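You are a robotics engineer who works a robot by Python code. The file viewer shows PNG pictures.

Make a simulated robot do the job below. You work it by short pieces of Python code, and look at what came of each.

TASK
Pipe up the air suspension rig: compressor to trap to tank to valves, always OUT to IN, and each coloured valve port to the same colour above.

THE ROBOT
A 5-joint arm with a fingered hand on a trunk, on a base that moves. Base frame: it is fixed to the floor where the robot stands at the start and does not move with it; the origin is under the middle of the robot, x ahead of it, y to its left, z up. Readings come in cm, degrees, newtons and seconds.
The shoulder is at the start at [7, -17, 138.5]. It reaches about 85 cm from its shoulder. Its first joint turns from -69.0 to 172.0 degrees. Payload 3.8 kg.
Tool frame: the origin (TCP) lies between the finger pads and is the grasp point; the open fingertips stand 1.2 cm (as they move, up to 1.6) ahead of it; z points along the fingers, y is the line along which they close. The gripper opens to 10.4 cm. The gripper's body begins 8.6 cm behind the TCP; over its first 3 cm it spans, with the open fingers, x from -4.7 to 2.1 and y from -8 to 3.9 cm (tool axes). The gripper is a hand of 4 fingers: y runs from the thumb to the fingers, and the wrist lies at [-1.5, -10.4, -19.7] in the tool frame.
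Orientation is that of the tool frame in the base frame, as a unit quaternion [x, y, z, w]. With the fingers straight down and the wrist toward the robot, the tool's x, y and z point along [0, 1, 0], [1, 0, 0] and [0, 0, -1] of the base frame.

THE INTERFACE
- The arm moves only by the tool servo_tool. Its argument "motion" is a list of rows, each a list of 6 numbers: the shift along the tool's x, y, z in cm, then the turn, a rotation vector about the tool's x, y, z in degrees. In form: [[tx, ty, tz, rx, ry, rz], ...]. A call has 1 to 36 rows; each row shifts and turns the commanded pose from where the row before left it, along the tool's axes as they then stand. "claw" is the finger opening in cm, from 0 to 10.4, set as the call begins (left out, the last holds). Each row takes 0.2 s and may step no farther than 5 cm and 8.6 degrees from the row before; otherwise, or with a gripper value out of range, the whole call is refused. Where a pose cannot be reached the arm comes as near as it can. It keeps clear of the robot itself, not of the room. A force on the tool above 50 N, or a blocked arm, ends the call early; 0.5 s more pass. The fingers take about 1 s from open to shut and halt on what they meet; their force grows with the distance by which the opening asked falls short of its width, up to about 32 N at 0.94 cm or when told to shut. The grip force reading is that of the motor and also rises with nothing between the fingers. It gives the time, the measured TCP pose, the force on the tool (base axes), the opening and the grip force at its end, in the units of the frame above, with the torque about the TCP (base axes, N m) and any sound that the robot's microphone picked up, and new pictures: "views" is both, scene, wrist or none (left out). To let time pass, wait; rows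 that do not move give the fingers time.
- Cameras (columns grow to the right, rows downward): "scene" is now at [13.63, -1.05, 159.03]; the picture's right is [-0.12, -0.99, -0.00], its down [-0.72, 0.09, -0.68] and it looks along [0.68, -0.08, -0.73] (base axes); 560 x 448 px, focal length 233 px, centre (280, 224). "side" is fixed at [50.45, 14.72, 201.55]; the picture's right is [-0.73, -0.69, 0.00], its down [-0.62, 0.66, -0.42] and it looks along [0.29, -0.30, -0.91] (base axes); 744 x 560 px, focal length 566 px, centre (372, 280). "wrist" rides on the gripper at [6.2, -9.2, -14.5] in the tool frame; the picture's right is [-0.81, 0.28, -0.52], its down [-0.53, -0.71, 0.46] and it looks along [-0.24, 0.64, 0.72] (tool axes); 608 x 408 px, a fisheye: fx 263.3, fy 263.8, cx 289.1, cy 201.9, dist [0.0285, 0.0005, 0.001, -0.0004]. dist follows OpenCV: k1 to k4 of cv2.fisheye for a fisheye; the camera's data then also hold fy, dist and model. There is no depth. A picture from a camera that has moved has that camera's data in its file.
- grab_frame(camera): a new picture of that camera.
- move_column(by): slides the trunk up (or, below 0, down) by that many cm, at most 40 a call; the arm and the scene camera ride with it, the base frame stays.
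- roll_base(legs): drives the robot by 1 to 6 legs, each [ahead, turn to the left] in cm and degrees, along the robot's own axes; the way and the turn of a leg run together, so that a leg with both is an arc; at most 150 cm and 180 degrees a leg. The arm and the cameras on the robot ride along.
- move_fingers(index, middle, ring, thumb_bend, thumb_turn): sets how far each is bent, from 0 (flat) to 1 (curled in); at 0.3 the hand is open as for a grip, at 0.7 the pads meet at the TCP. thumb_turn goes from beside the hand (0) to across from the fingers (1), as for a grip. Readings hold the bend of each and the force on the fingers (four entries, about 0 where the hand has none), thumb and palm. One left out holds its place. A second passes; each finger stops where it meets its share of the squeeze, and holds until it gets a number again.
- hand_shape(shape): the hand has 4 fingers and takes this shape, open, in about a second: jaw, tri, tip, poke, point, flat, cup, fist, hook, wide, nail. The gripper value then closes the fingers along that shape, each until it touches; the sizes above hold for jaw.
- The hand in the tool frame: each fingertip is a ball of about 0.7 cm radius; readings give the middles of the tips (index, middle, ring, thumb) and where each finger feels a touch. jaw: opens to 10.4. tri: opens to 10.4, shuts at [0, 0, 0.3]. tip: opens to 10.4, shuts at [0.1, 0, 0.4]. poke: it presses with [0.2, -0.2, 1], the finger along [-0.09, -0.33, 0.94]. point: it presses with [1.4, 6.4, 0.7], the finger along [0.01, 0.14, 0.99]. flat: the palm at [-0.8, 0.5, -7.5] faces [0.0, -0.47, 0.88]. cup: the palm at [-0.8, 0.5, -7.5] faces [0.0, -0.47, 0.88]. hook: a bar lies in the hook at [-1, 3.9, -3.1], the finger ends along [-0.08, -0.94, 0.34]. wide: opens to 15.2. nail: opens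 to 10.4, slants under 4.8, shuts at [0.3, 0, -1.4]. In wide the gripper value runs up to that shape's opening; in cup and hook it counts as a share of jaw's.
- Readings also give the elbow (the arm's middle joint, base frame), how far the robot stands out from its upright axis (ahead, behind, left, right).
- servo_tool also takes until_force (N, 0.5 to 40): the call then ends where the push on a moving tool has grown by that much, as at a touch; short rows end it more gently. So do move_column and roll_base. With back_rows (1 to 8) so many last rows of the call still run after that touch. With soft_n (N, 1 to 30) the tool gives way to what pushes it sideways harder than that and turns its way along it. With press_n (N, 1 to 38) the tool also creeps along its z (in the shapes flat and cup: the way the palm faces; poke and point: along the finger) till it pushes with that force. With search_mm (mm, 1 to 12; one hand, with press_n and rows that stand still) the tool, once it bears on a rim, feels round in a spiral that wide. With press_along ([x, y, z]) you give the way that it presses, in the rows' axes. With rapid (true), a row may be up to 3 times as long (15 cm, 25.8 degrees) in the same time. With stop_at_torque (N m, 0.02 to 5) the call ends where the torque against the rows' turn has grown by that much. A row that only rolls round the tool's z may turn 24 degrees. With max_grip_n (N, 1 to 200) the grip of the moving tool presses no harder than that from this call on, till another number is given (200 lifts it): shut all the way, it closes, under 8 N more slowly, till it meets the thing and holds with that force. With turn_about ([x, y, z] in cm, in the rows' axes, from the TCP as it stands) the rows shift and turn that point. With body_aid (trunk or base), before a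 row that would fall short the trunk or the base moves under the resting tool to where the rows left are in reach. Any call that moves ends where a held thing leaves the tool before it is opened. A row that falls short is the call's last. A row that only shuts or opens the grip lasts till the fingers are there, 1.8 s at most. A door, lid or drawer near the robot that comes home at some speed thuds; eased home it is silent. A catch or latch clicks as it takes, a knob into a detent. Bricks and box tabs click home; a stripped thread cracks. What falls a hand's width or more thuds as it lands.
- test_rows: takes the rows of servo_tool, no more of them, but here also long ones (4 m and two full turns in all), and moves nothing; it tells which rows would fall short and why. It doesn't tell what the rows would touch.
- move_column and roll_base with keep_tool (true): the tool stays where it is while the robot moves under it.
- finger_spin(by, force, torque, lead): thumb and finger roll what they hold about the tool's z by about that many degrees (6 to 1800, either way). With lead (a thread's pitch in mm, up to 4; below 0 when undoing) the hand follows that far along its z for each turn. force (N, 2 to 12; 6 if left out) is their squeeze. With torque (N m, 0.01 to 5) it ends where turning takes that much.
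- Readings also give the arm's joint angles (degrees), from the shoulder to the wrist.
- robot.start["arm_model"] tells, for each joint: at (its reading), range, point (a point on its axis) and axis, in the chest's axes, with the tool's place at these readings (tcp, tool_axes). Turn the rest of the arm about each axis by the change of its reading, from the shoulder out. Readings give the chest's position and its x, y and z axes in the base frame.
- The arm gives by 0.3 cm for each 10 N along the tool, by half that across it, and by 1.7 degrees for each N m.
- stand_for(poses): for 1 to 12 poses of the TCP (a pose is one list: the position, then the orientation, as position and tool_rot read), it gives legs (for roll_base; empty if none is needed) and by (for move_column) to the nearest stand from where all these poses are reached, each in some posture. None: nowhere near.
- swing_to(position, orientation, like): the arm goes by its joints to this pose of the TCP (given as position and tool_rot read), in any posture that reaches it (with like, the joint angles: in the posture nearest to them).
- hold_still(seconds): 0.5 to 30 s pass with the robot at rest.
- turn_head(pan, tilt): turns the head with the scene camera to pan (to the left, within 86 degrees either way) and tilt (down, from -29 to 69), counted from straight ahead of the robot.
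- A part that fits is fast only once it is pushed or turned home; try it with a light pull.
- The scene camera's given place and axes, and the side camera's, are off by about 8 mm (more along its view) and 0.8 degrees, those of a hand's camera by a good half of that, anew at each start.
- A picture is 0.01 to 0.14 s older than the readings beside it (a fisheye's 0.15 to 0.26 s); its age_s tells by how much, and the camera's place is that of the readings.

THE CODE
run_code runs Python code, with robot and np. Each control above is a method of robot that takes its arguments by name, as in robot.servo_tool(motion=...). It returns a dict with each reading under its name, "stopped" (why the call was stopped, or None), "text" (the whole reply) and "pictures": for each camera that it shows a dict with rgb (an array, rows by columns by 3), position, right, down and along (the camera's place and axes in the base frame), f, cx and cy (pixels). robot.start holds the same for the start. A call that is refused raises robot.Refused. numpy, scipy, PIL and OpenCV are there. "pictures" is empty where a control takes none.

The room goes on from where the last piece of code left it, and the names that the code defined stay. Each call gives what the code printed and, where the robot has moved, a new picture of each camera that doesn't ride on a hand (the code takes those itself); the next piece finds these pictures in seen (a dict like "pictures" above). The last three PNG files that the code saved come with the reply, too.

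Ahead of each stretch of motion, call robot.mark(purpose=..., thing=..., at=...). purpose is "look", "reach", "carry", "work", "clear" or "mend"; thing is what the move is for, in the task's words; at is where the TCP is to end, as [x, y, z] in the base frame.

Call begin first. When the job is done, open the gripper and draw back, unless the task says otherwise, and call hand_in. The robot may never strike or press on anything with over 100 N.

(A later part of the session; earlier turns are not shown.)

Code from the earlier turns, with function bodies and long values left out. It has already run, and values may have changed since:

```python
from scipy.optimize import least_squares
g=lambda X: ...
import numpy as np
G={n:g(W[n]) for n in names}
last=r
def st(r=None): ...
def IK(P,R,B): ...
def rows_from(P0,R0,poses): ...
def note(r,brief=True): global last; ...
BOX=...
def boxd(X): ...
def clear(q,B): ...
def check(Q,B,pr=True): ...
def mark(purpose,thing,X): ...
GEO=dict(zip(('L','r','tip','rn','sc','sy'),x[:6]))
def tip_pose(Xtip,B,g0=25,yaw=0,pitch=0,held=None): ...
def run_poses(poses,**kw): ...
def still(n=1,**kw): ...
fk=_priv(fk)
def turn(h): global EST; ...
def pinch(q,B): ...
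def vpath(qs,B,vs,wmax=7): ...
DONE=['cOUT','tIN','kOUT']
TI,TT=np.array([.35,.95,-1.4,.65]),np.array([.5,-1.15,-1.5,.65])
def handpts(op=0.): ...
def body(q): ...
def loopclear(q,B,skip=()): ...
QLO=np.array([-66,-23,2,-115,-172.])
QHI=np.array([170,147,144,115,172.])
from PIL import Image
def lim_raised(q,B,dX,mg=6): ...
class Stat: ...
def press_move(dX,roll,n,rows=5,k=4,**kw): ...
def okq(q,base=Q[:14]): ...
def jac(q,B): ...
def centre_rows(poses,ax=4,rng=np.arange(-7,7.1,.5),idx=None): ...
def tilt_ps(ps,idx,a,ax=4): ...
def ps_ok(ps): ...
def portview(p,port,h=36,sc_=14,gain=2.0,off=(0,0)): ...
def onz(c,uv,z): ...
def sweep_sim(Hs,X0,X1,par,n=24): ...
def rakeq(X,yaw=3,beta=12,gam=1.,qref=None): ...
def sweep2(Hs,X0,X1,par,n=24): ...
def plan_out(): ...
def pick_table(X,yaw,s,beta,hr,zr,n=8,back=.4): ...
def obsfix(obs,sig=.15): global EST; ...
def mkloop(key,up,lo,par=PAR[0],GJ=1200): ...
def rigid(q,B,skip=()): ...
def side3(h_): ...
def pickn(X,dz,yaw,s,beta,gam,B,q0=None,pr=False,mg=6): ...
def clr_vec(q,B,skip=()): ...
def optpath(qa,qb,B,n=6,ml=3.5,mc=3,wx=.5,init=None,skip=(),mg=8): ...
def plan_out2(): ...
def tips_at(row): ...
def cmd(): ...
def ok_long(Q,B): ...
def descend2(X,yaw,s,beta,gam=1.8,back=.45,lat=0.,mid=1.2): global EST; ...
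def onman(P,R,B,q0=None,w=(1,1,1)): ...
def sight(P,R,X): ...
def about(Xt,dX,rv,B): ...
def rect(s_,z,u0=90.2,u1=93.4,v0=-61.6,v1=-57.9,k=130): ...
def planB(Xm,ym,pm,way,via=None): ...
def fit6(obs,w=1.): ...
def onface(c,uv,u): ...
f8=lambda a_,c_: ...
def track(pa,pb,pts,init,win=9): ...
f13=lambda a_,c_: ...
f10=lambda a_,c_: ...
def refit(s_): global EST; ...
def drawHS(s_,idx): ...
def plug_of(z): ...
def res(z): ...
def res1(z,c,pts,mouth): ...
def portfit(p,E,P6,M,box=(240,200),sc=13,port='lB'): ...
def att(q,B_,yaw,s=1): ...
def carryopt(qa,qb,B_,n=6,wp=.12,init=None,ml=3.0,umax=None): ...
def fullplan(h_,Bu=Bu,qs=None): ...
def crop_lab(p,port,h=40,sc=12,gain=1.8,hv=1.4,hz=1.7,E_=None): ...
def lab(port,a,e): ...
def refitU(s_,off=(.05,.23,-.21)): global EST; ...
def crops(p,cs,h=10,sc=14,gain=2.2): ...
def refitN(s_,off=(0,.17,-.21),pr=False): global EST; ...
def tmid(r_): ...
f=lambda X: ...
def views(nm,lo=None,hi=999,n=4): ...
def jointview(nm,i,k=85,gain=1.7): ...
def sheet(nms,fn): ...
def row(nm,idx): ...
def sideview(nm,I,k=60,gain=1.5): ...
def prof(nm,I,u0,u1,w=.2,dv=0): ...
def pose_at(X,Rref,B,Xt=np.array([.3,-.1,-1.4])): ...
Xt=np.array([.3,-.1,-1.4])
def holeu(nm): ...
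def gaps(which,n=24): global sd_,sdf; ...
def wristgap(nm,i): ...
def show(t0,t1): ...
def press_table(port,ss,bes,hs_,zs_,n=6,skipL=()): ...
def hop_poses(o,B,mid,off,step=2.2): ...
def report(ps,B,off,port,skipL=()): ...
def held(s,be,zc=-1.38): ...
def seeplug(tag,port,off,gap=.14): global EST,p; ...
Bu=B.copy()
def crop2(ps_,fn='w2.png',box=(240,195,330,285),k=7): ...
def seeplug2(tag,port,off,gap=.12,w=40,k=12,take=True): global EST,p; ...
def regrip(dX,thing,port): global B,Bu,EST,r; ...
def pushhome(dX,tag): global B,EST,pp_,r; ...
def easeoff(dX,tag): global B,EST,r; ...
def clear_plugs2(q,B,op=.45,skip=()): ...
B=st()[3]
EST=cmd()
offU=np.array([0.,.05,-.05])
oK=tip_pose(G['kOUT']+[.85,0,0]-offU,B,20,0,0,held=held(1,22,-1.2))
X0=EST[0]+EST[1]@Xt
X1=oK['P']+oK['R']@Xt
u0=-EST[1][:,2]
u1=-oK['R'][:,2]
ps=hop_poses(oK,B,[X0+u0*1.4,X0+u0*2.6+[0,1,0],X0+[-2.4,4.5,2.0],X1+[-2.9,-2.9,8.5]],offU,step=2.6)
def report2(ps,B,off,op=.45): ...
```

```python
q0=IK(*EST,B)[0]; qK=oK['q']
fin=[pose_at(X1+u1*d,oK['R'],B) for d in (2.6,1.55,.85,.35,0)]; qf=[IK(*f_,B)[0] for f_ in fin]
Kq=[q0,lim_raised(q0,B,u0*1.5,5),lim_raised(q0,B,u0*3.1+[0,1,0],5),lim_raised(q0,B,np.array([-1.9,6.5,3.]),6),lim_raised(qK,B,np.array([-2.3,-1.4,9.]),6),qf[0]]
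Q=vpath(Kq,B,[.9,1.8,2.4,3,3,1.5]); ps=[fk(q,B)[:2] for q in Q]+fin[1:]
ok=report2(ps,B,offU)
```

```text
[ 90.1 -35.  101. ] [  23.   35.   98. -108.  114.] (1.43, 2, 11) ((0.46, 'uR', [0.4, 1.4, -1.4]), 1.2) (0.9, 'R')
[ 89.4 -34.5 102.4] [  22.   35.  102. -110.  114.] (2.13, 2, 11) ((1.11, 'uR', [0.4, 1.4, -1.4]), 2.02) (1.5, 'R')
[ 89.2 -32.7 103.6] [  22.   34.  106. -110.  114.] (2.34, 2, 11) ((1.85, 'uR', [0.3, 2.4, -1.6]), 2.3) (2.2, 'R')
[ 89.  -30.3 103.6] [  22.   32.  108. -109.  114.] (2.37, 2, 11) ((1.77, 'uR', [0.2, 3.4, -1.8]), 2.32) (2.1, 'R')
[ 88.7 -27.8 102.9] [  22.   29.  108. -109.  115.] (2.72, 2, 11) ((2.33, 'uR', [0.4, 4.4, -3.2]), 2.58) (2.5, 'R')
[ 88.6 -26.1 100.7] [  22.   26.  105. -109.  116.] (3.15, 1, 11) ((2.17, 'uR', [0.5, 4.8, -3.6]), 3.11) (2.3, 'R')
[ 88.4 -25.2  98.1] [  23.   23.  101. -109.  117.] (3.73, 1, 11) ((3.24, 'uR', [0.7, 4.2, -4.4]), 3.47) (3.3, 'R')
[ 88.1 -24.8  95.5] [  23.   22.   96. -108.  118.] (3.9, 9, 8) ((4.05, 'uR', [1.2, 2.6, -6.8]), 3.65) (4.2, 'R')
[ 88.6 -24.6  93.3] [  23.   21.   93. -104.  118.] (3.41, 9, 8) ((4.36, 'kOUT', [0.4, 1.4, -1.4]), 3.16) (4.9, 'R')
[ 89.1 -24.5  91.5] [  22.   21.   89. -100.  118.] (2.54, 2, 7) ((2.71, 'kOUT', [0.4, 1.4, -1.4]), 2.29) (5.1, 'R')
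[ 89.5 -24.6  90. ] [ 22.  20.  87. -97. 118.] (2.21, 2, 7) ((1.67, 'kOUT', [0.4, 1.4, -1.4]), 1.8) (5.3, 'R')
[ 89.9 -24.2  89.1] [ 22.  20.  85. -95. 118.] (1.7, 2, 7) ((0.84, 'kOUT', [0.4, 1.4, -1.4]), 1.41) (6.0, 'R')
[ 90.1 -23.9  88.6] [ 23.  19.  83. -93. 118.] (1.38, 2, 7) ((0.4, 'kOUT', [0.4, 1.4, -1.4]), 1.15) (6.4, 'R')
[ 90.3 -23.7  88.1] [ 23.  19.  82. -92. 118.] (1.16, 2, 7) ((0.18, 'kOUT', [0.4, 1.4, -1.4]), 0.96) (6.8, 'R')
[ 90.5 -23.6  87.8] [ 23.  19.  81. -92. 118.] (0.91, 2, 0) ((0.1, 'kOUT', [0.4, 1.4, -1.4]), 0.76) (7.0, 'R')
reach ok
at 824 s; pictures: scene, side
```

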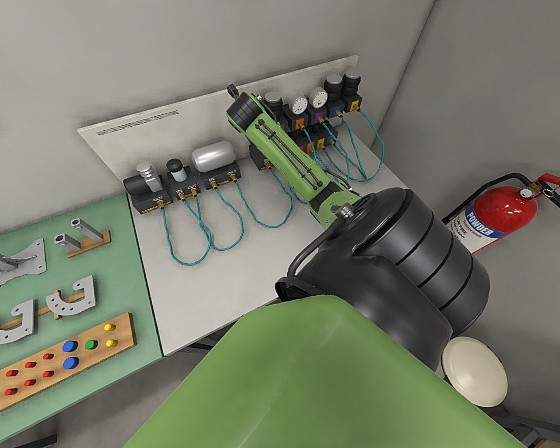

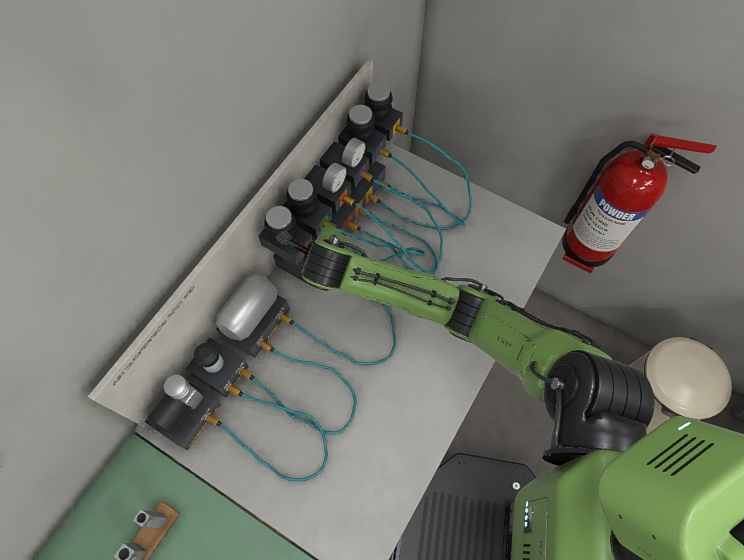

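```python
mark('clear','upper red plug',EST[0]+u0*3)
still(1,claw=2.3)
mark('reach','tank OUT plug',oK['P'])
r=run_poses(ps[:-4]+ps[-5:-4]); seeplug2('kOUT1','kOUT',offU,gap=.1)
gaps(['uG','uR'])
```

```text
t=825.6 stop=None P=[ 91.07 -34.7   98.89] q=[  22.5   34.3   96.9 -105.8  114. ] B=[ 23.93 -12.03  22.04 130.98] F=[0.3 1.2 0.2] w=2.37 gf=0.2 {'mean force': [-0.64, -0.24, -0.05], "joints allow a turn about the tool's z of": [0.0, 0.0]}
t=829.0 stop=None P=[ 89.75 -24.26  88.71] q=[ 21.5  20.6  87.5 -97.  118. ] B=[ 23.91 -12.02  22.04 130.98] F=[-0.4 -0.4  0.6] w=2.31 gf=0.0 {"joints allow a turn about the tool's z of": [0.0, 0.0]}
   err [ 0.01 -0.12  0.02] [-0.13 -0.1   0.05]
expected Ct [ 0.58 -0.26  1.61]
centre px (478, 484) px per cm of +u,+v,+z: [array([-168,  -62]), array([-62, 168]), array([ -4, -12])]
uG rear 2.45 boot 3.08 label mid -0.04 gap 0.12 | by boot 0.02
uR rear 2.42 boot 3.18 label mid -0.06 gap 0.12 | by boot 0.15
at 829 s; pictures: scene, side, w2.png
```

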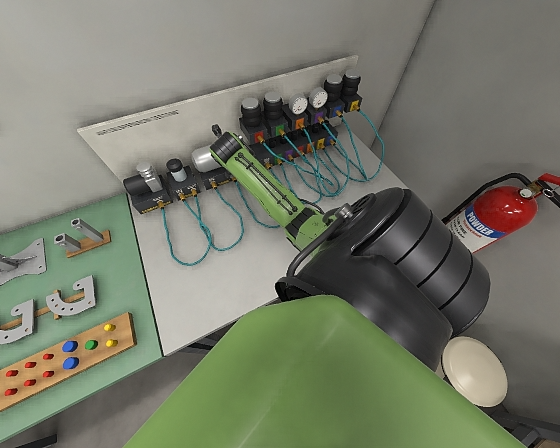

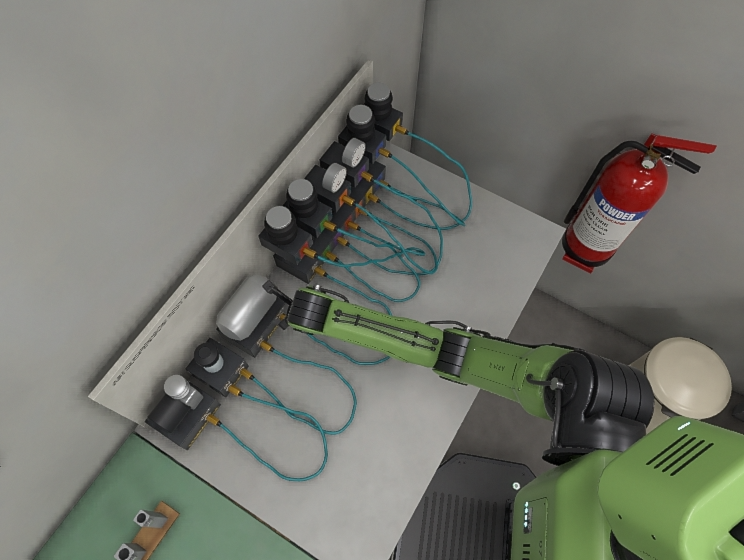

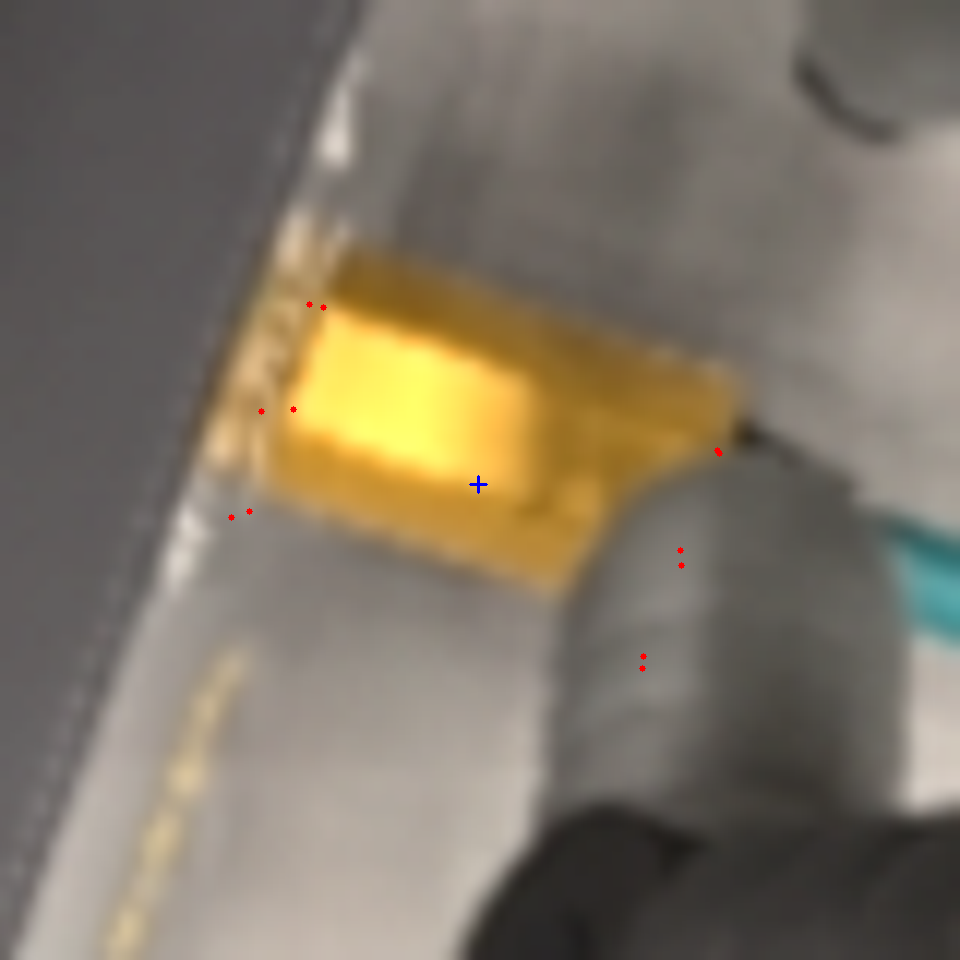

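```python
EST=cmd(); B=st()[3]
Xc=EST[0]+EST[1]@Xt; dz=EST[1][:,2]
ps=[pose_at(Xc+dz*d+np.array([-.02,-.09,-.04])*min(1,d/1.2),EST[1],B) for d in (1.05,1.8,2.35,2.68)]
t=robot.test_rows(motion=rows_from(EST[0],EST[1],ps))['text']; assert t.startswith('every'),t
r=run_poses(ps+ps[-1:]); offU=np.array([.04,.3,-.05]); seeplug2('kOUT2','kOUT',offU,gap=.1)
```

```text
cmd-EST [-0.03  0.09 -0.01] [ 0.15  0.11 -0.07]
t=830.2 stop=None P=[ 90.71 -23.19  86.42] q=[ 22.7  19.1  81.4 -91.8 118.1] B=[ 23.92 -12.02  22.04 130.98] F=[ 0.9  0.6 -0.2] w=2.31 gf=0.1 {"joints allow a turn about the tool's z of": [0.0, 0.0]}
   err [-0.01  0.04  0.02] [ 0.02  0.11 -0.03]
expected Ct [ 0.65 -0.01 -1.2 ]
centre px (484, 478) px per cm of +u,+v,+z: [array([-192,  -68]), array([-68, 192]), array([ 12, -22])]
at 830 s; pictures: scene, side, w2.png
```

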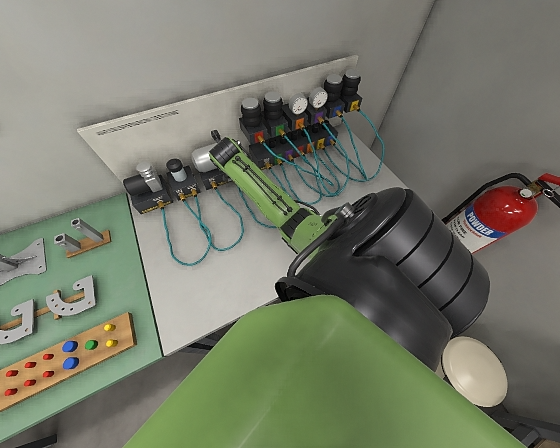

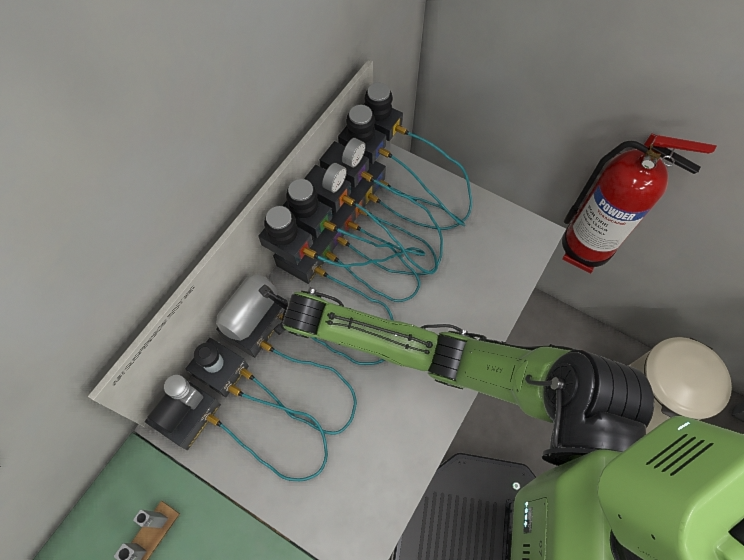

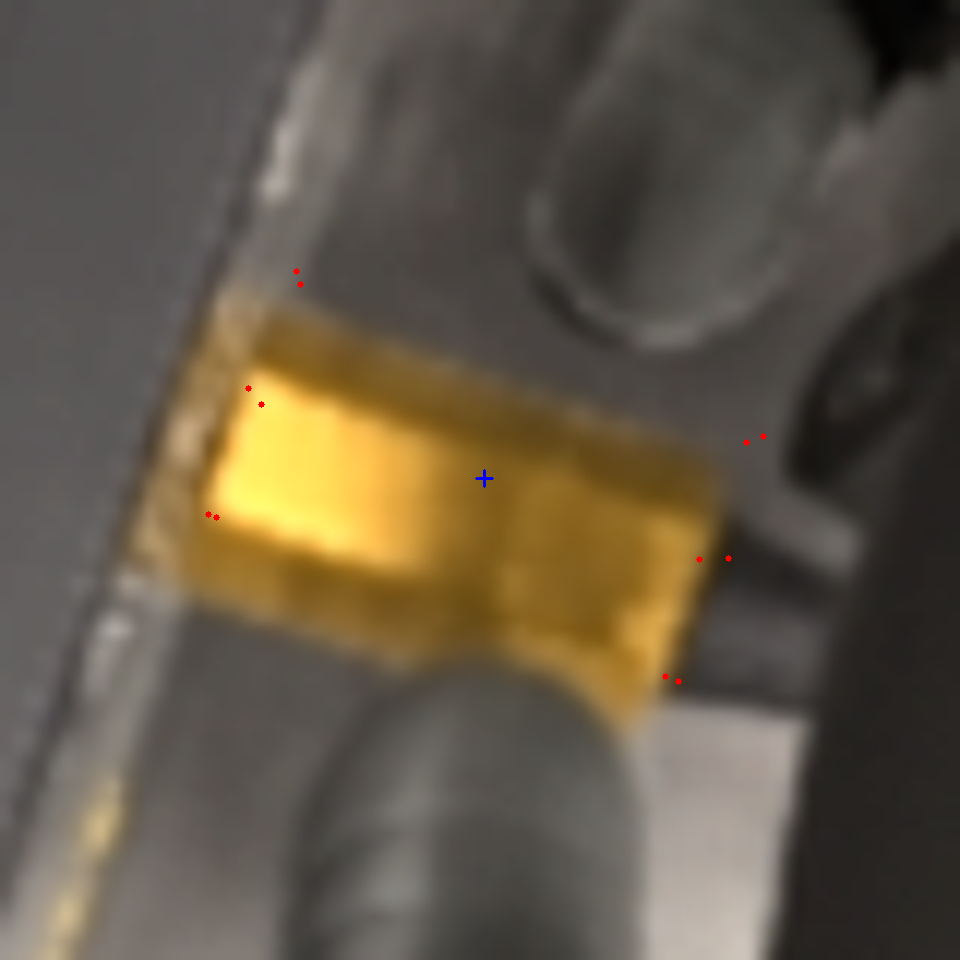

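```python
regrip([.05,.09,.03],'tank OUT plug','kOUT')
```

```text
cmd-EST [-0.   -0.02 -0.  ] [-0.02 -0.1   0.03]
t=831.8 stop=None P=[ 90.77 -23.18  86.43] q=[ 22.9  19.   81.3 -92.  118.1] B=[ 23.91 -12.05  22.04 130.98] F=[-1.4 -0.2  0.4] w=0.63 gf=32.0 {'mean force': [-0.21, -0.18, 0.04], 'touch': [[0.52, 0.63, -0.94], None, None, [0.12, -0.62, -1.02]], "joints allow a turn about the tool's z of": [0.0, 0.0]}
   err [ 0.02 -0.06 -0.02] [ 0.06  0.1  -0.12]
[27.1, 0.0, 0.0, 0.0, 26.7, 0.1]
at 832 s; pictures: scene, side
```

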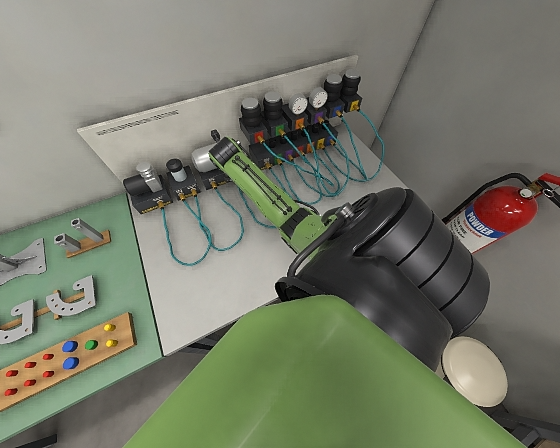

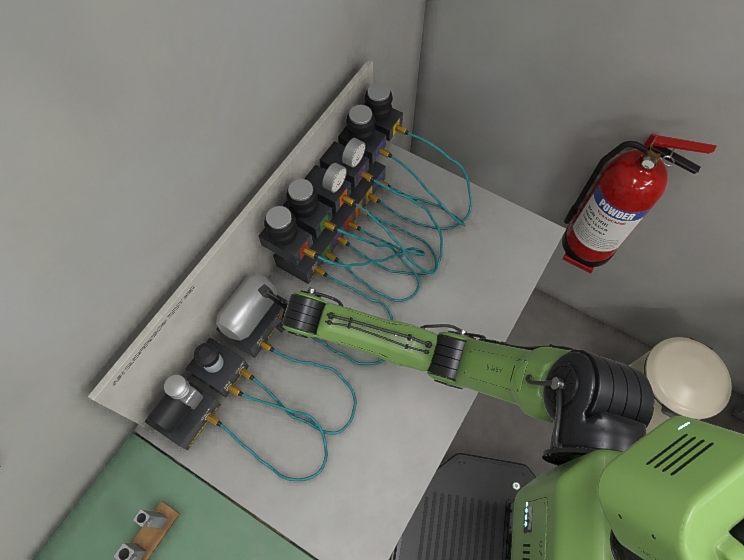

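```python
pushhome([.85,-.1,.06],'kOUT')
```

```text
cmd-EST [-0.    0.02  0.01] [-0.02 -0.04  0.05]
t=833.3 stop=None P=[ 90.85 -23.19  86.26] q=[ 23.7  19.   79.8 -91.6 118. ] B=[ 23.71 -12.08  22.04 130.87] F=[-14.3   2.5   0.4] w=0.57 gf=32.2 {'mean force': [-14.23, -0.82, -0.16], 'touch': [[0.4, 0.56, -1.09], None, None, [0.07, -0.59, -1.25]], "joints allow a turn about the tool's z of": [0.0, 0.0]}
   err [-0.76  0.03 -0.25] [ 0.01  0.52 -0.3 ]
at 833 s; pictures: scene, side, w2.png
```

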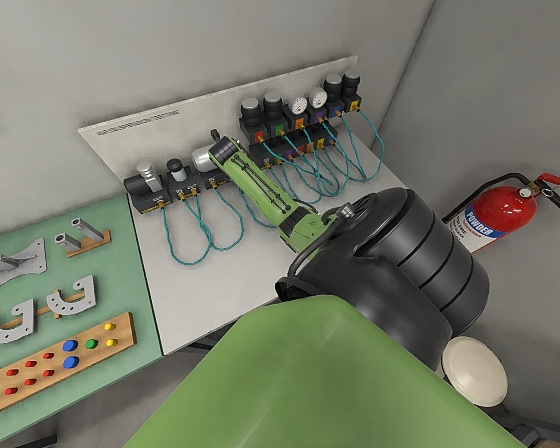

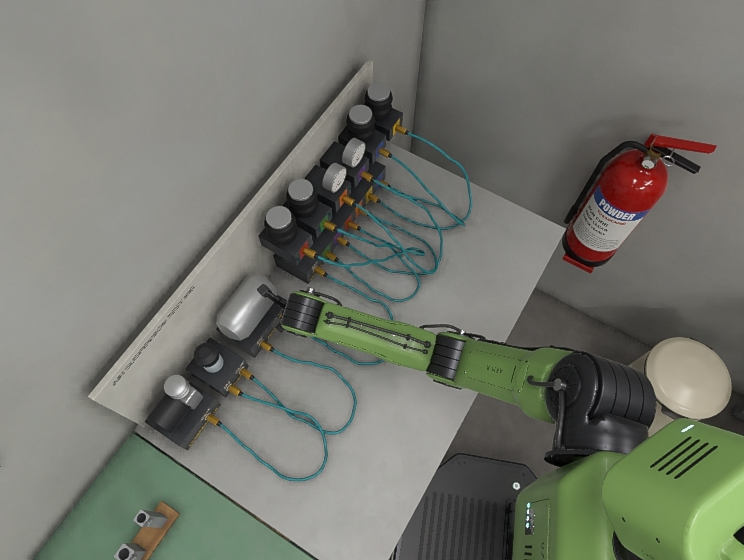

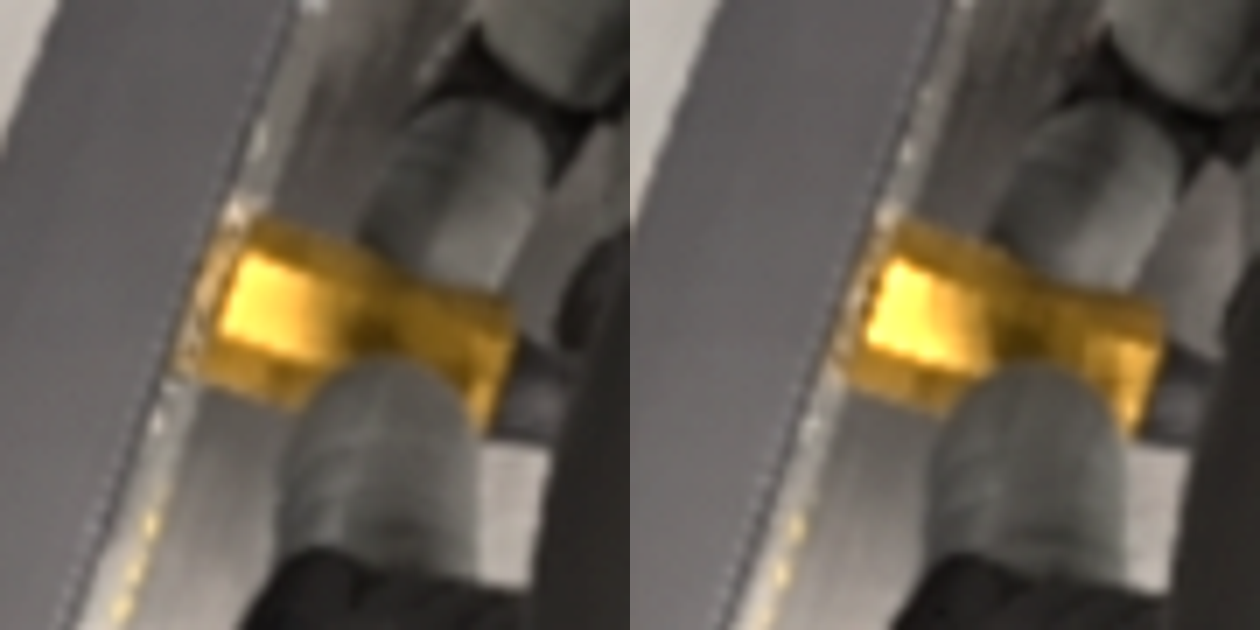

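```python
easeoff([-.72,.05,-.04],'kOUT')
B=Bu.copy(); EST=cmd(); offU=np.array([0,.1,-.05])
B1=B.copy(); B1[3]=137.; B2=B1.copy(); B2[2]=79.
oI=tip_pose(G['kIN']+[.85,0,0]-offU,B2,-25,0,0,held=held(1,28,-1.2)); print(oI['q'].round(0),oI['gam'],clear_plugs2(oI['q'],B2,.45,('kIN',)))
qpre=lim_raised(oI['q'],B2,np.array([-4,2.5,8.]),7); print(qpre.round(0))
for h_ in np.linspace(22,79,12):
    Bh=B1.copy(); Bh[2]=h_; print(round(h_,1),pinch(qpre,Bh).round(1),clear(qpre,Bh),loopclear(qpre,Bh)[:2],fk(qpre,Bh)[2].round(0))
```

```text
t=834.4 stop=None P=[ 90.78 -23.16  86.43] q=[ 23.   19.1  81.  -91.9 118.1] B=[ 24.15 -11.91  22.04 130.88] F=[-2.4  1.2  0.2] w=0.55 gf=32.7 {'mean force': [-1.57, 0.16, 0.35], 'touch': [[0.5, 0.64, -1.06], None, None, [0.16, -0.67, -1.22]], "joints allow a turn about the tool's z of": [0.0, 0.0]}
   err [-0.1   0.01 -0.04] [-0.01  0.12 -0.15]
   cmd-EST [-0.01 -0.07  0.07] [-0.03 -0.06  0.08]
[ -16.   46.   61. -103.  159.] -29.396238290690206 ((0.65, 'tOUT', [0.3, -3.7, -4.5]), 0.4)
[ -46.   59.  103. -108.  165.]
22.0 [ 56.4 -65.4  95.7] (8.21, 9, 0) (9.5, 'B') [ 38. -56. 123.]
27.2 [ 61.1 -62.2  95.7] (8.21, 9, 0) (5.7, 'B') [ 42. -55. 123.]
32.4 [ 65.5 -58.7  95.7] (8.21, 9, 0) (3.7, 'B') [ 45. -53. 123.]
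37.5 [ 69.5 -54.7  95.7] (8.21, 9, 0) (2.6, 'O') [ 49. -51. 123.]
42.7 [ 73.2 -50.4  95.7] (8.21, 9, 0) (-0.8, 'O') [ 52. -48. 123.]
47.9 [ 76.5 -45.8  95.7] (8.21, 9, 0) (-0.5, 'O') [ 55. -46. 123.]
53.1 [ 79.3 -40.9  95.7] (8.21, 9, 0) (-0.1, 'R') [ 58. -43. 123.]
58.3 [ 81.7 -35.8  95.7] (8.21, 9, 0) (-0.5, 'R') [ 61. -39. 123.]
63.5 [ 83.6 -30.5  95.7] (7.2, 2, 11) (1.4, 'R') [ 63. -36. 123.]
68.6 [ 85.  -25.   95.7] (6.12, 2, 8) (5.8, 'R') [ 65. -32. 123.]
73.8 [ 85.9 -19.5  95.7] (4.93, 2, 8) (11.1, 'R') [ 67. -28. 123.]
79.0 [ 86.4 -13.8  95.7] (4.32, 2, 8) (16.7, 'R') [ 68. -24. 123.]
at 834 s; pictures: scene, side, w2.png
```

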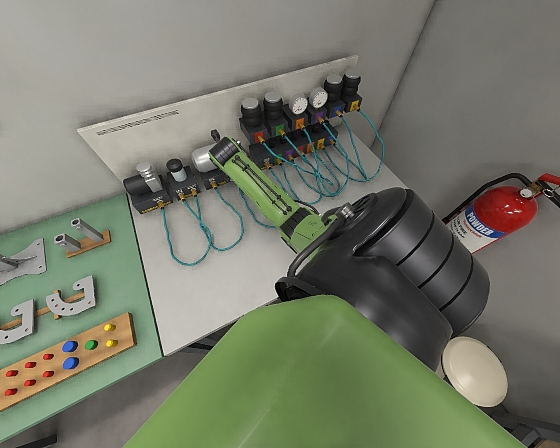

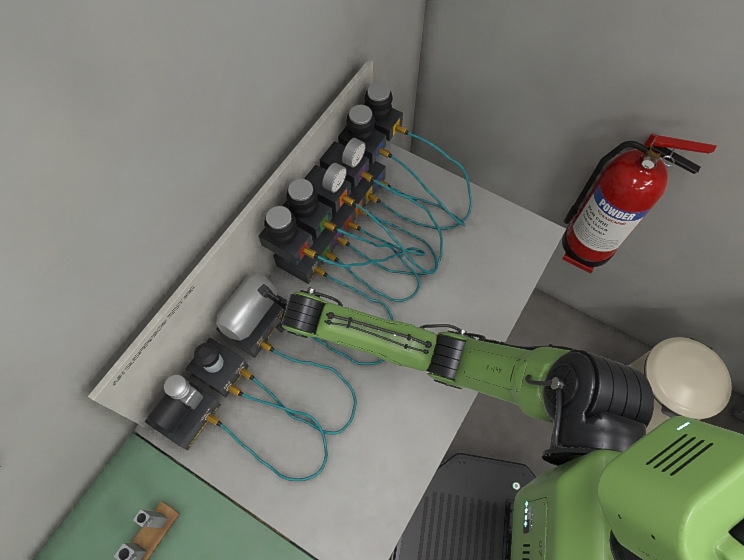

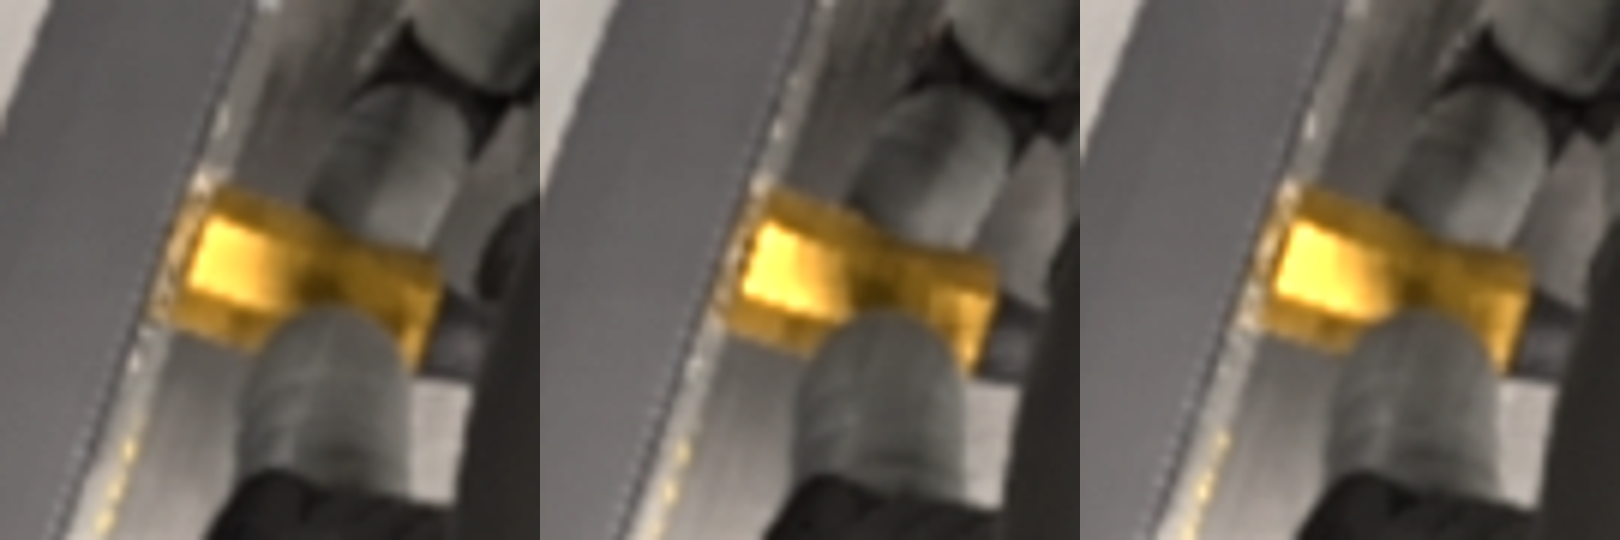

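```python
q0=IK(*EST,B)[0]; qI=oI['q']; X0=EST[0]+EST[1]@Xt; u0=-EST[1][:,2]
def midpose(Xw,Bw,qa,qb,mg=10):
    def res(z):
        return np.r_[(pinch(z,Bw)-Xw)*[.6,.6,1.5],(z-qa)*.05,(z-qb)*.05,np.maximum(0,mg-np.minimum(z-QLO,QHI-z)),max(0,8-body(z))]
    return least_squares(res,(qa+qb)/2).x
qm=midpose(np.array([74,-30,97.]),B,q0,qI); print(qm.round(0),pinch(qm,B).round(1),fk(qm,B)[1][:,2].round(2))
up=[pose_at(X0+u0*d,EST[1],B) for d in (.8,2,3.4)]; qu=IK(*up[-1],B)[0]
K=optpath(qu,qm,B,n=3); QA=vpath([qu]+K+[qm],B,[2.2,3.2,3.5,3,1.5]); check(QA,B); print([loopclear(q,B)[:2] for q in QA])
psA=up+[fk(q,B)[:2] for q in QA]; print(robot.test_rows(motion=rows_from(EST[0],EST[1],psA))['text'][:60])
for h_ in np.linspace(22,79,6):
    Bh=B1.copy(); Bh[2]=h_; print(round(h_,1),pinch(qm,Bh).round(1),clear(qm,Bh),loopclear(qm,Bh)[:2],fk(qm,Bh)[2].round(0))
Image.fromarray(seen['scene']['rgb']).resize((1120,896),Image.BICUBIC).save('s1.png')
```

```text
[  -7.   34.  130. -105.  138.] [ 75.8 -30.1  96.8] [ 0.6   0.28 -0.75]
rows 6 minclear (4.79, 2, 0) at 0 margin 9.9
 tcp [[87.6, -25.6, 90.2], [85.3, -26.7, 91.3], [82.7, -27.8, 92.5], [80.1, -28.6, 93.8], [78.0, -29.2, 94.8], [76.6, -29.6, 95.5]] [ 76.56 -29.61  95.53]
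[(4.3, 'R'), (4.1, 'R'), (4.1, 'R'), (4.5, 'R'), (5.0, 'R'), (5.7, 'R')]
every row is in reach
fingertips at the last pose, as now be
22.0 [ 75.8 -30.1 102.8] (15.52, 2, 11) (7.3, 'R') [ 43. -43. 109.]
33.4 [ 78.4 -19.5 102.8] (13.21, 2, 8) (12.0, 'R') [ 49. -38. 109.]
44.8 [ 78.8  -8.6 102.8] (12.34, 1, 8) (21.3, 'R') [ 54. -33. 109.]
56.2 [ 77.    2.2 102.8] (14.17, 1, 4) (26.0, 'R') [ 57. -26. 109.]
67.6 [ 73.1  12.4 102.8] (15.89, 7, 0) (29.8, 'R') [ 59. -20. 109.]
79.0 [ 67.3  21.7 102.8] (15.89, 7, 0) (35.2, 'R') [ 60. -12. 109.]
at 834 s; pictures: scene, side, s1.png
```

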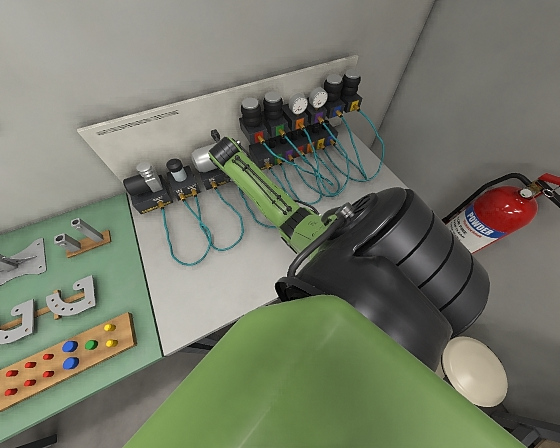

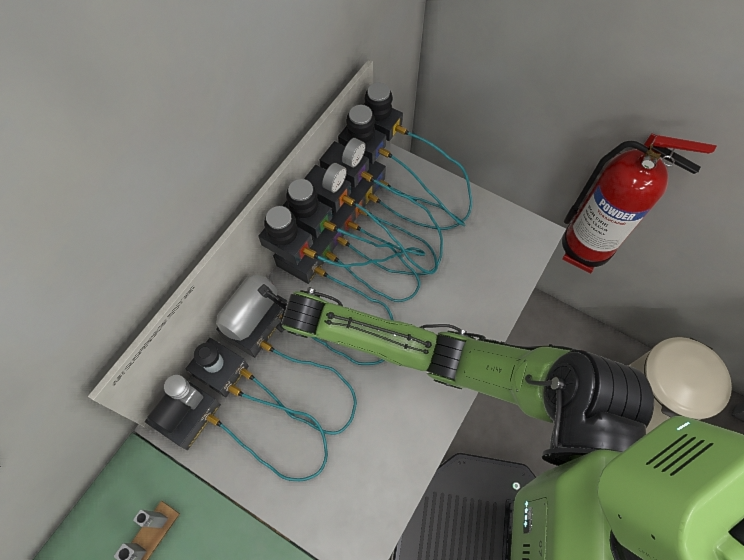

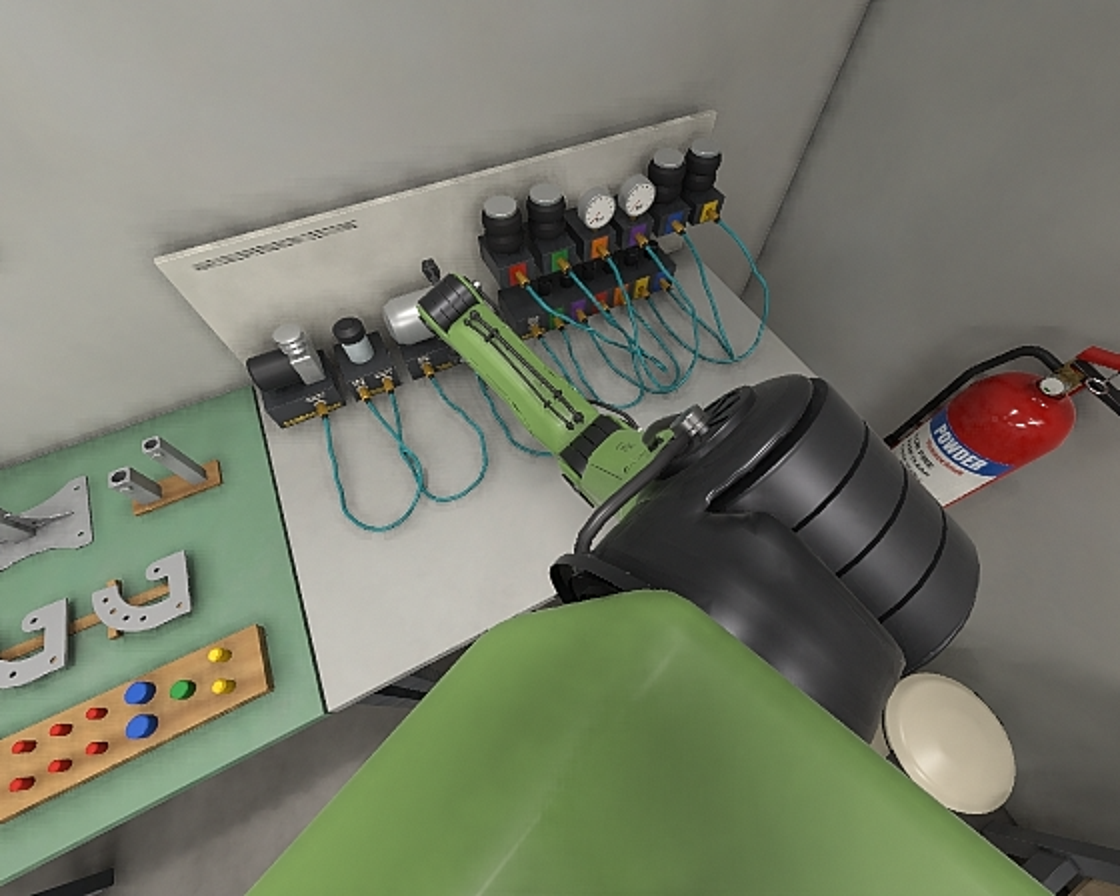

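```python
def rayof(pic,px):
    d=np.array(pic['along'])+np.array(pic['right'])*(px[0]-pic['cx'])/pic['f']+np.array(pic['down'])*(px[1]-pic['cy'])/pic['f']; return np.array(pic['position'],float),d/np.linalg.norm(d)
def tri2(a,b_):
    A=np.zeros((3,3)); y=np.zeros(3)
    for o_,d_ in (a,b_): M=np.eye(3)-np.outer(d_,d_); A+=M; y+=M@o_
    return np.linalg.solve(A,y)
Xb=tri2(rayof(seen['side'],(688,378)),rayof(seen['scene'],(475,371))); print('bin lid',g(Xb).round(0),'radius',round(42/566*np.linalg.norm(Xb-np.array(seen['side']['position'])),1), 'dist',np.linalg.norm(g(Xb)[:2]-B[:2]).round(1))
for px in [(487,452),(440,467),(528,473),(388,555)]:
    o_,d_=rayof(seen['side'],px)
    for z_ in (20,30):
        X=g(o_+d_*(z_-o_[2])/d_[2]); print(px,z_,X.round(0),np.linalg.norm(X[:2]-B[:2]).round(1),round(np.degrees(np.arctan2(X[1]-B[1],X[0]-B[0]))-B[2]))
Image.fromarray(seen['side']['rgb']).crop((360,300,744,560)).resize((1152,780),Image.BICUBIC).save('s1.png')
```

```text
bin lid [  1. -74.  52.] radius 13.1 dist 65.8
(487, 452) 20 [ 35. -35.  20.] 25.7 -87
(487, 452) 30 [ 36. -33.  30.] 24.2 -83
(440, 467) 20 [ 45. -24.  20.] 24.2 -51
(440, 467) 30 [ 45. -22.  30.] 23.9 -48
(528, 473) 20 [ 21. -36.  20.] 24.4 -118
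(528, 473) 30 [ 23. -34.  30.] 22.1 -114
(388, 555) 20 [46.  5. 20.] 28.3 16
(388, 555) 30 [47.  5. 30.] 28.5 15
at 834 s; pictures: s1.png
```

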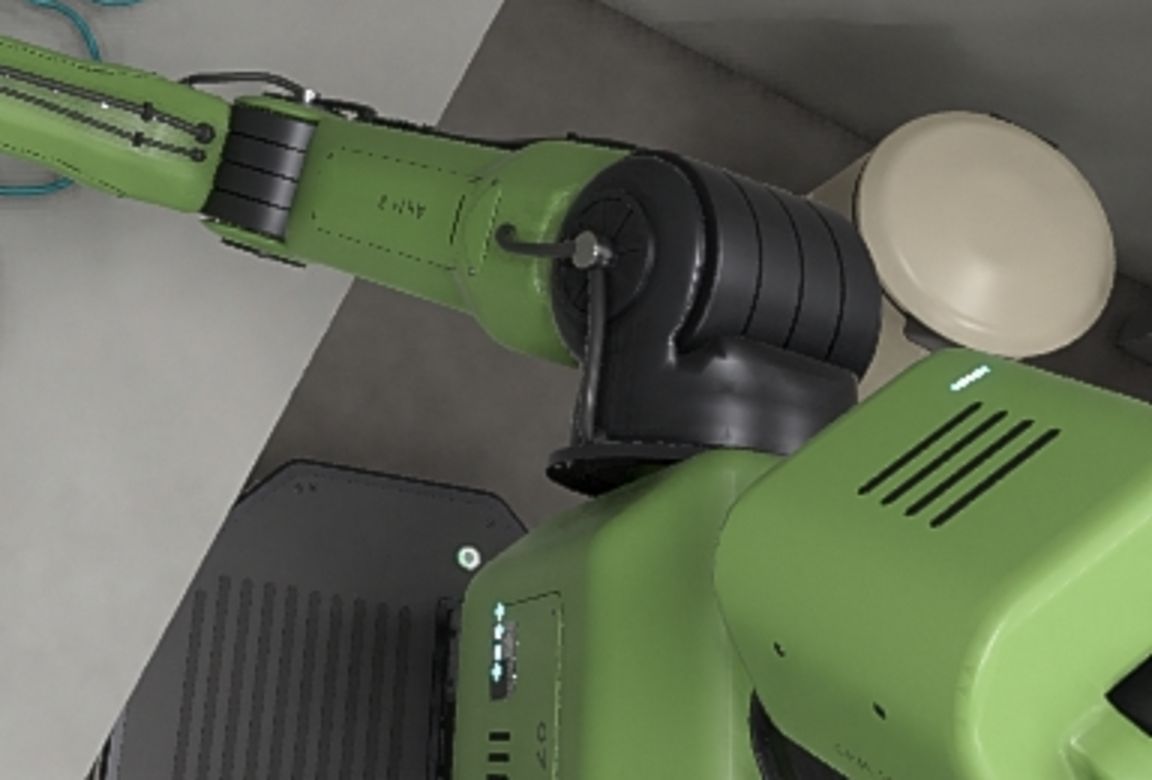

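```python
mark('clear','tank OUT plug',fk(qm,B)[0])
still(1,claw=2.3)
r=run_poses(psA); assert not r['stopped']
mark('reach','tank IN plug',oI['P'])
r=note(robot.move_column(by=float(137-st()[3][3]))); EST=st()[:2]; assert not r['stopped']
r=turn(79.); print(r['text'][:300])
```

```text
t=835.6 stop=None P=[ 90.85 -23.16  86.46] q=[ 23.1  19.1  81.1 -91.8 118. ] B=[ 24.15 -11.92  22.04 130.88] F=[ 0.7 -0.1  0.5] w=2.4 gf=0.1 {'mean force': [-1.3, -0.33, -1.03], "joints allow a turn about the tool's z of": [0.0, 0.0]}
t=837.9 stop=None P=[ 76.51 -29.7   95.55] q=[  -6.8   33.6  130.3 -105.4  138. ] B=[ 24.11 -11.94  22.04 130.88] F=[ 0.7  0.7 -0.6] w=2.32 gf=0.0 {"joints allow a turn about the tool's z of": [0.0, 0.0]}
   err [-0.04 -0.09  0.02] [-0.11  0.03  0.  ]
t=839.2 stop=None P=[ 76.69 -29.58 101.68] q=[  -6.7   33.5  130.3 -105.6  137.9] B=[ 24.14 -12.17  22.04 137.05] F=[-0.1 -1.   0.6] w=2.32 gf=0.0 
base 57.0 (12.37, 2, 8)
t=842.2 stop=None P=[ 66.84  23.21 101.64] q=[  -6.6   33.6  130.3 -105.7  137.9] B=[ 24.14 -12.16  79.96 137.05] F=[ 0.7 -0.  -0.3] w=2.32 gf=0.0 
time_s: 842.2
position: [60.68, 36.39, 101.64]
tool_rot: [0.79, 0.503, 0.162, -0.311]
force: [0.7, 0.1, -0.3]
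wrist_torque: [0.0, 0.01, -0.05]
grip_width: 2.32
grasp_force: 0.0
shape: nail
bend: [0.72, 0.93, 0.95, 0.5, 1.0]
finger forces: [0.1, 0.0, 0.0, 0.0, 0.0, 0.0]
fingertips: [[0.22, 1.92, -1.3
at 842 s; pictures: scene, side
```

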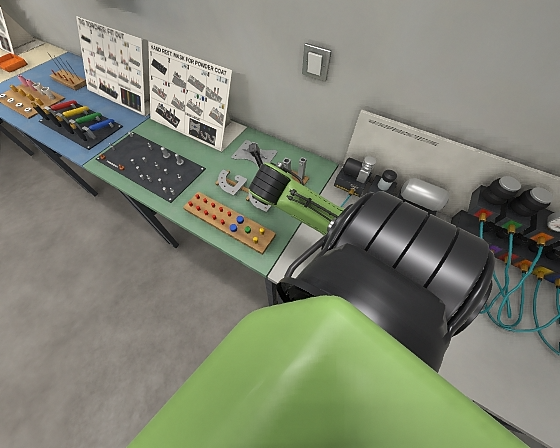

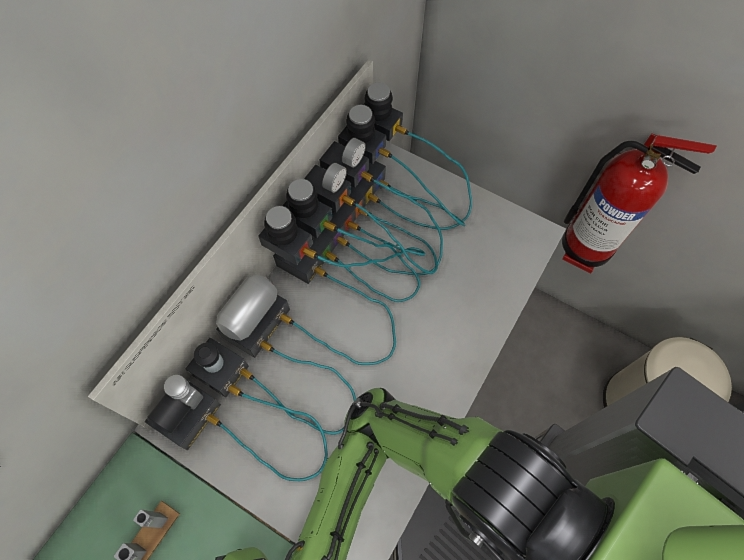

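```python
gaps(['cOUT','tIN','tOUT','kIN','kOUT','vIN','uR','uG','uO','uP','uB','uY'])
B=st()[3]; EST=cmd(); offU=np.array([0,0.,-.05])
for prt,be in (('cOUT',24),('tIN',23),('kIN',29)):
    o=tip_pose(G[prt]+[.85,0,0]-offU,B,-15,0,0,held=held(1,be,-1.2)); print(prt,o['q'].round(0),round(o['gam']),clear_plugs2(o['q'],B,.45,(prt,)))
oC=tip_pose(G['cOUT']+[.85,0,0]-offU,B,-15,0,0,held=held(1,24,-1.2))
X1=oC['P']+oC['R']@Xt; u1=-oC['R'][:,2]
fin=pose_at(X1+u1*2.8,oC['R'],B); qf=IK(*fin,B)[0]; qp=lim_raised(oC['q'],B,u1*6,7); print(qf.round(0),qp.round(0))
q0=IK(*EST,B)[0]; K=optpath(q0,qp,B,n=3)
Q=vpath([q0]+K+[qp,qf],B,[1.5,3.5,4,3.5,2.2,1]); ps=[fk(q,B)[:2] for q in Q]; ok=report2(ps,B,offU)
```

```text
cOUT rear 2.39 boot 3.13 label mid nan gap 0.16 | by boot 0.17
tIN rear 2.47 boot 3.12 label mid nan gap 0.22 | by boot 0.14
tOUT rear 2.38 boot 3.07 label mid nan gap 0.13 | by boot 0.09
kIN rear 2.39 boot 3.11 label mid nan gap 0.14 | by boot 0.13
kOUT rear 2.4 boot 3.16 label mid nan gap 0.13 | by boot 0.16
vIN rear 2.43 boot 3.12 label mid nan gap 0.13 | by boot 0.09
uR rear 2.43 boot 3.17 label mid -0.06 gap 0.13 | by boot 0.14
uG rear 2.45 boot 3.07 label mid -0.04 gap 0.12 | by boot 0.01
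uO rear 2.39 boot 2.96 label mid -0.03 gap 0.06 | by boot -0.1
uP rear 2.47 boot 3.18 label mid 0.01 gap 0.12 | by boot 0.1
uB rear 2.49 boot 3.19 label mid 0.01 gap 0.11 | by boot 0.08
uY rear 2.45 boot 3.13 label mid 0.01 gap 0.07 | by boot 0.02
   cmd-EST [ 0.01 -0.04  0.02] [0.02 0.05 0.04]
cOUT [   7.   41.   56. -104.  155.] -11 ((2.22, 'tIN', [0.3, 3.7, -2.2]), 0.96)
tIN [  -0.   43.   57. -106.  153.] -21 ((0.6, 'tOUT', [0.2, 3.4, -1.8]), 0.92)
kIN [ -17.   46.   61. -103.  160.] -30 ((0.56, 'tOUT', [0.3, -3.7, -4.5]), 0.36)
[   6.   42.   63. -111.  154.] [ -11.   47.   88. -108.  164.]
[ 67.8  21.8 102. ] [  -7.   34.  128. -106.  139.] (15.16, 7, 0) ((25.07, 'cOUT', [0.5, 4.8, -3.6]), 15.16) (35.4, 'R')
[ 69.3  20.9 101. ] [  -8.   35.  126. -106.  141.] (14.35, 7, 0) ((23.25, 'cOUT', [0.5, 4.8, -3.6]), 14.35) (34.8, 'R')
[71.1 19.7 99.9] [  -8.   37.  123. -106.  143.] (13.38, 7, 0) ((20.98, 'cOUT', [0.5, 4.8, -3.6]), 13.38) (34.2, 'R')
[73.5 18.  98.6] [  -9.   39.  119. -106.  146.] (12.23, 7, 0) ((18.18, 'cOUT', [0.5, 4.8, -3.6]), 12.23) (33.4, 'R')
[76.  16.1 97.2] [ -10.   40.  115. -106.  149.] (11.08, 7, 0) ((15.2, 'cOUT', [0.5, 4.8, -3.6]), 11.08) (32.6, 'R')
[78.6 13.9 96. ] [ -11.   42.  110. -106.  152.] (9.99, 7, 0) ((12.22, 'cOUT', [0.5, 4.8, -3.6]), 9.99) (31.9, 'R')
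[81.1 11.5 94.9] [ -11.   43.  105. -106.  155.] (9.03, 7, 0) ((9.45, 'cOUT', [0.3, 3.7, -2.2]), 9.03) (31.1, 'R')
[83.4  9.1 94.1] [ -12.   45.  100. -106.  158.] (7.65, 2, 3) ((7.0, 'cOUT', [0.2, 3.4, -1.8]), 7.51) (30.5, 'R')
[85.5  6.9 93.8] [ -11.   46.   96. -107.  161.] (6.02, 2, 3) ((5.81, 'cOUT', [0.2, 3.4, -1.8]), 5.92) (30.0, 'R')
[87.   4.8 93.7] [ -11.   46.   92. -107.  163.] (4.98, 2, 3) ((5.36, 'cOUT', [0.3, 2.4, -1.6]), 4.92) (29.6, 'R')
[87.9  2.9 93.2] [ -11.   47.   88. -108.  164.] (4.19, 2, 3) ((4.57, 'cOUT', [0.4, 1.4, -1.4]), 4.06) (29.3, 'R')
[88.8  1.5 92.5] [  -9.   46.   82. -109.  163.] (3.25, 2, 3) ((3.66, 'cOUT', [0.5, -1.6, -1.5]), 3.0) (29.6, 'R')
[89.4  1.4 91.7] [  -3.   45.   75. -110.  160.] (2.5, 2, 3) ((2.76, 'cOUT', [0.5, -1.6, -1.5]), 2.15) (30.9, 'R')
[89.5  1.8 91. ] [   2.   43.   69. -110.  157.] (2.24, 2, 3) ((2.22, 'cOUT', [0.5, -1.6, -1.5]), 1.9) (31.4, 'R')
[89.2  2.2 90.3] [   6.   42.   63. -111.  154.] (2.39, 2, 3) ((1.84, 'cOUT', [0.4, 1.4, -1.4]), 2.11) (32.0, 'R')
reach ok
at 842 s; pictures: scene, side
```

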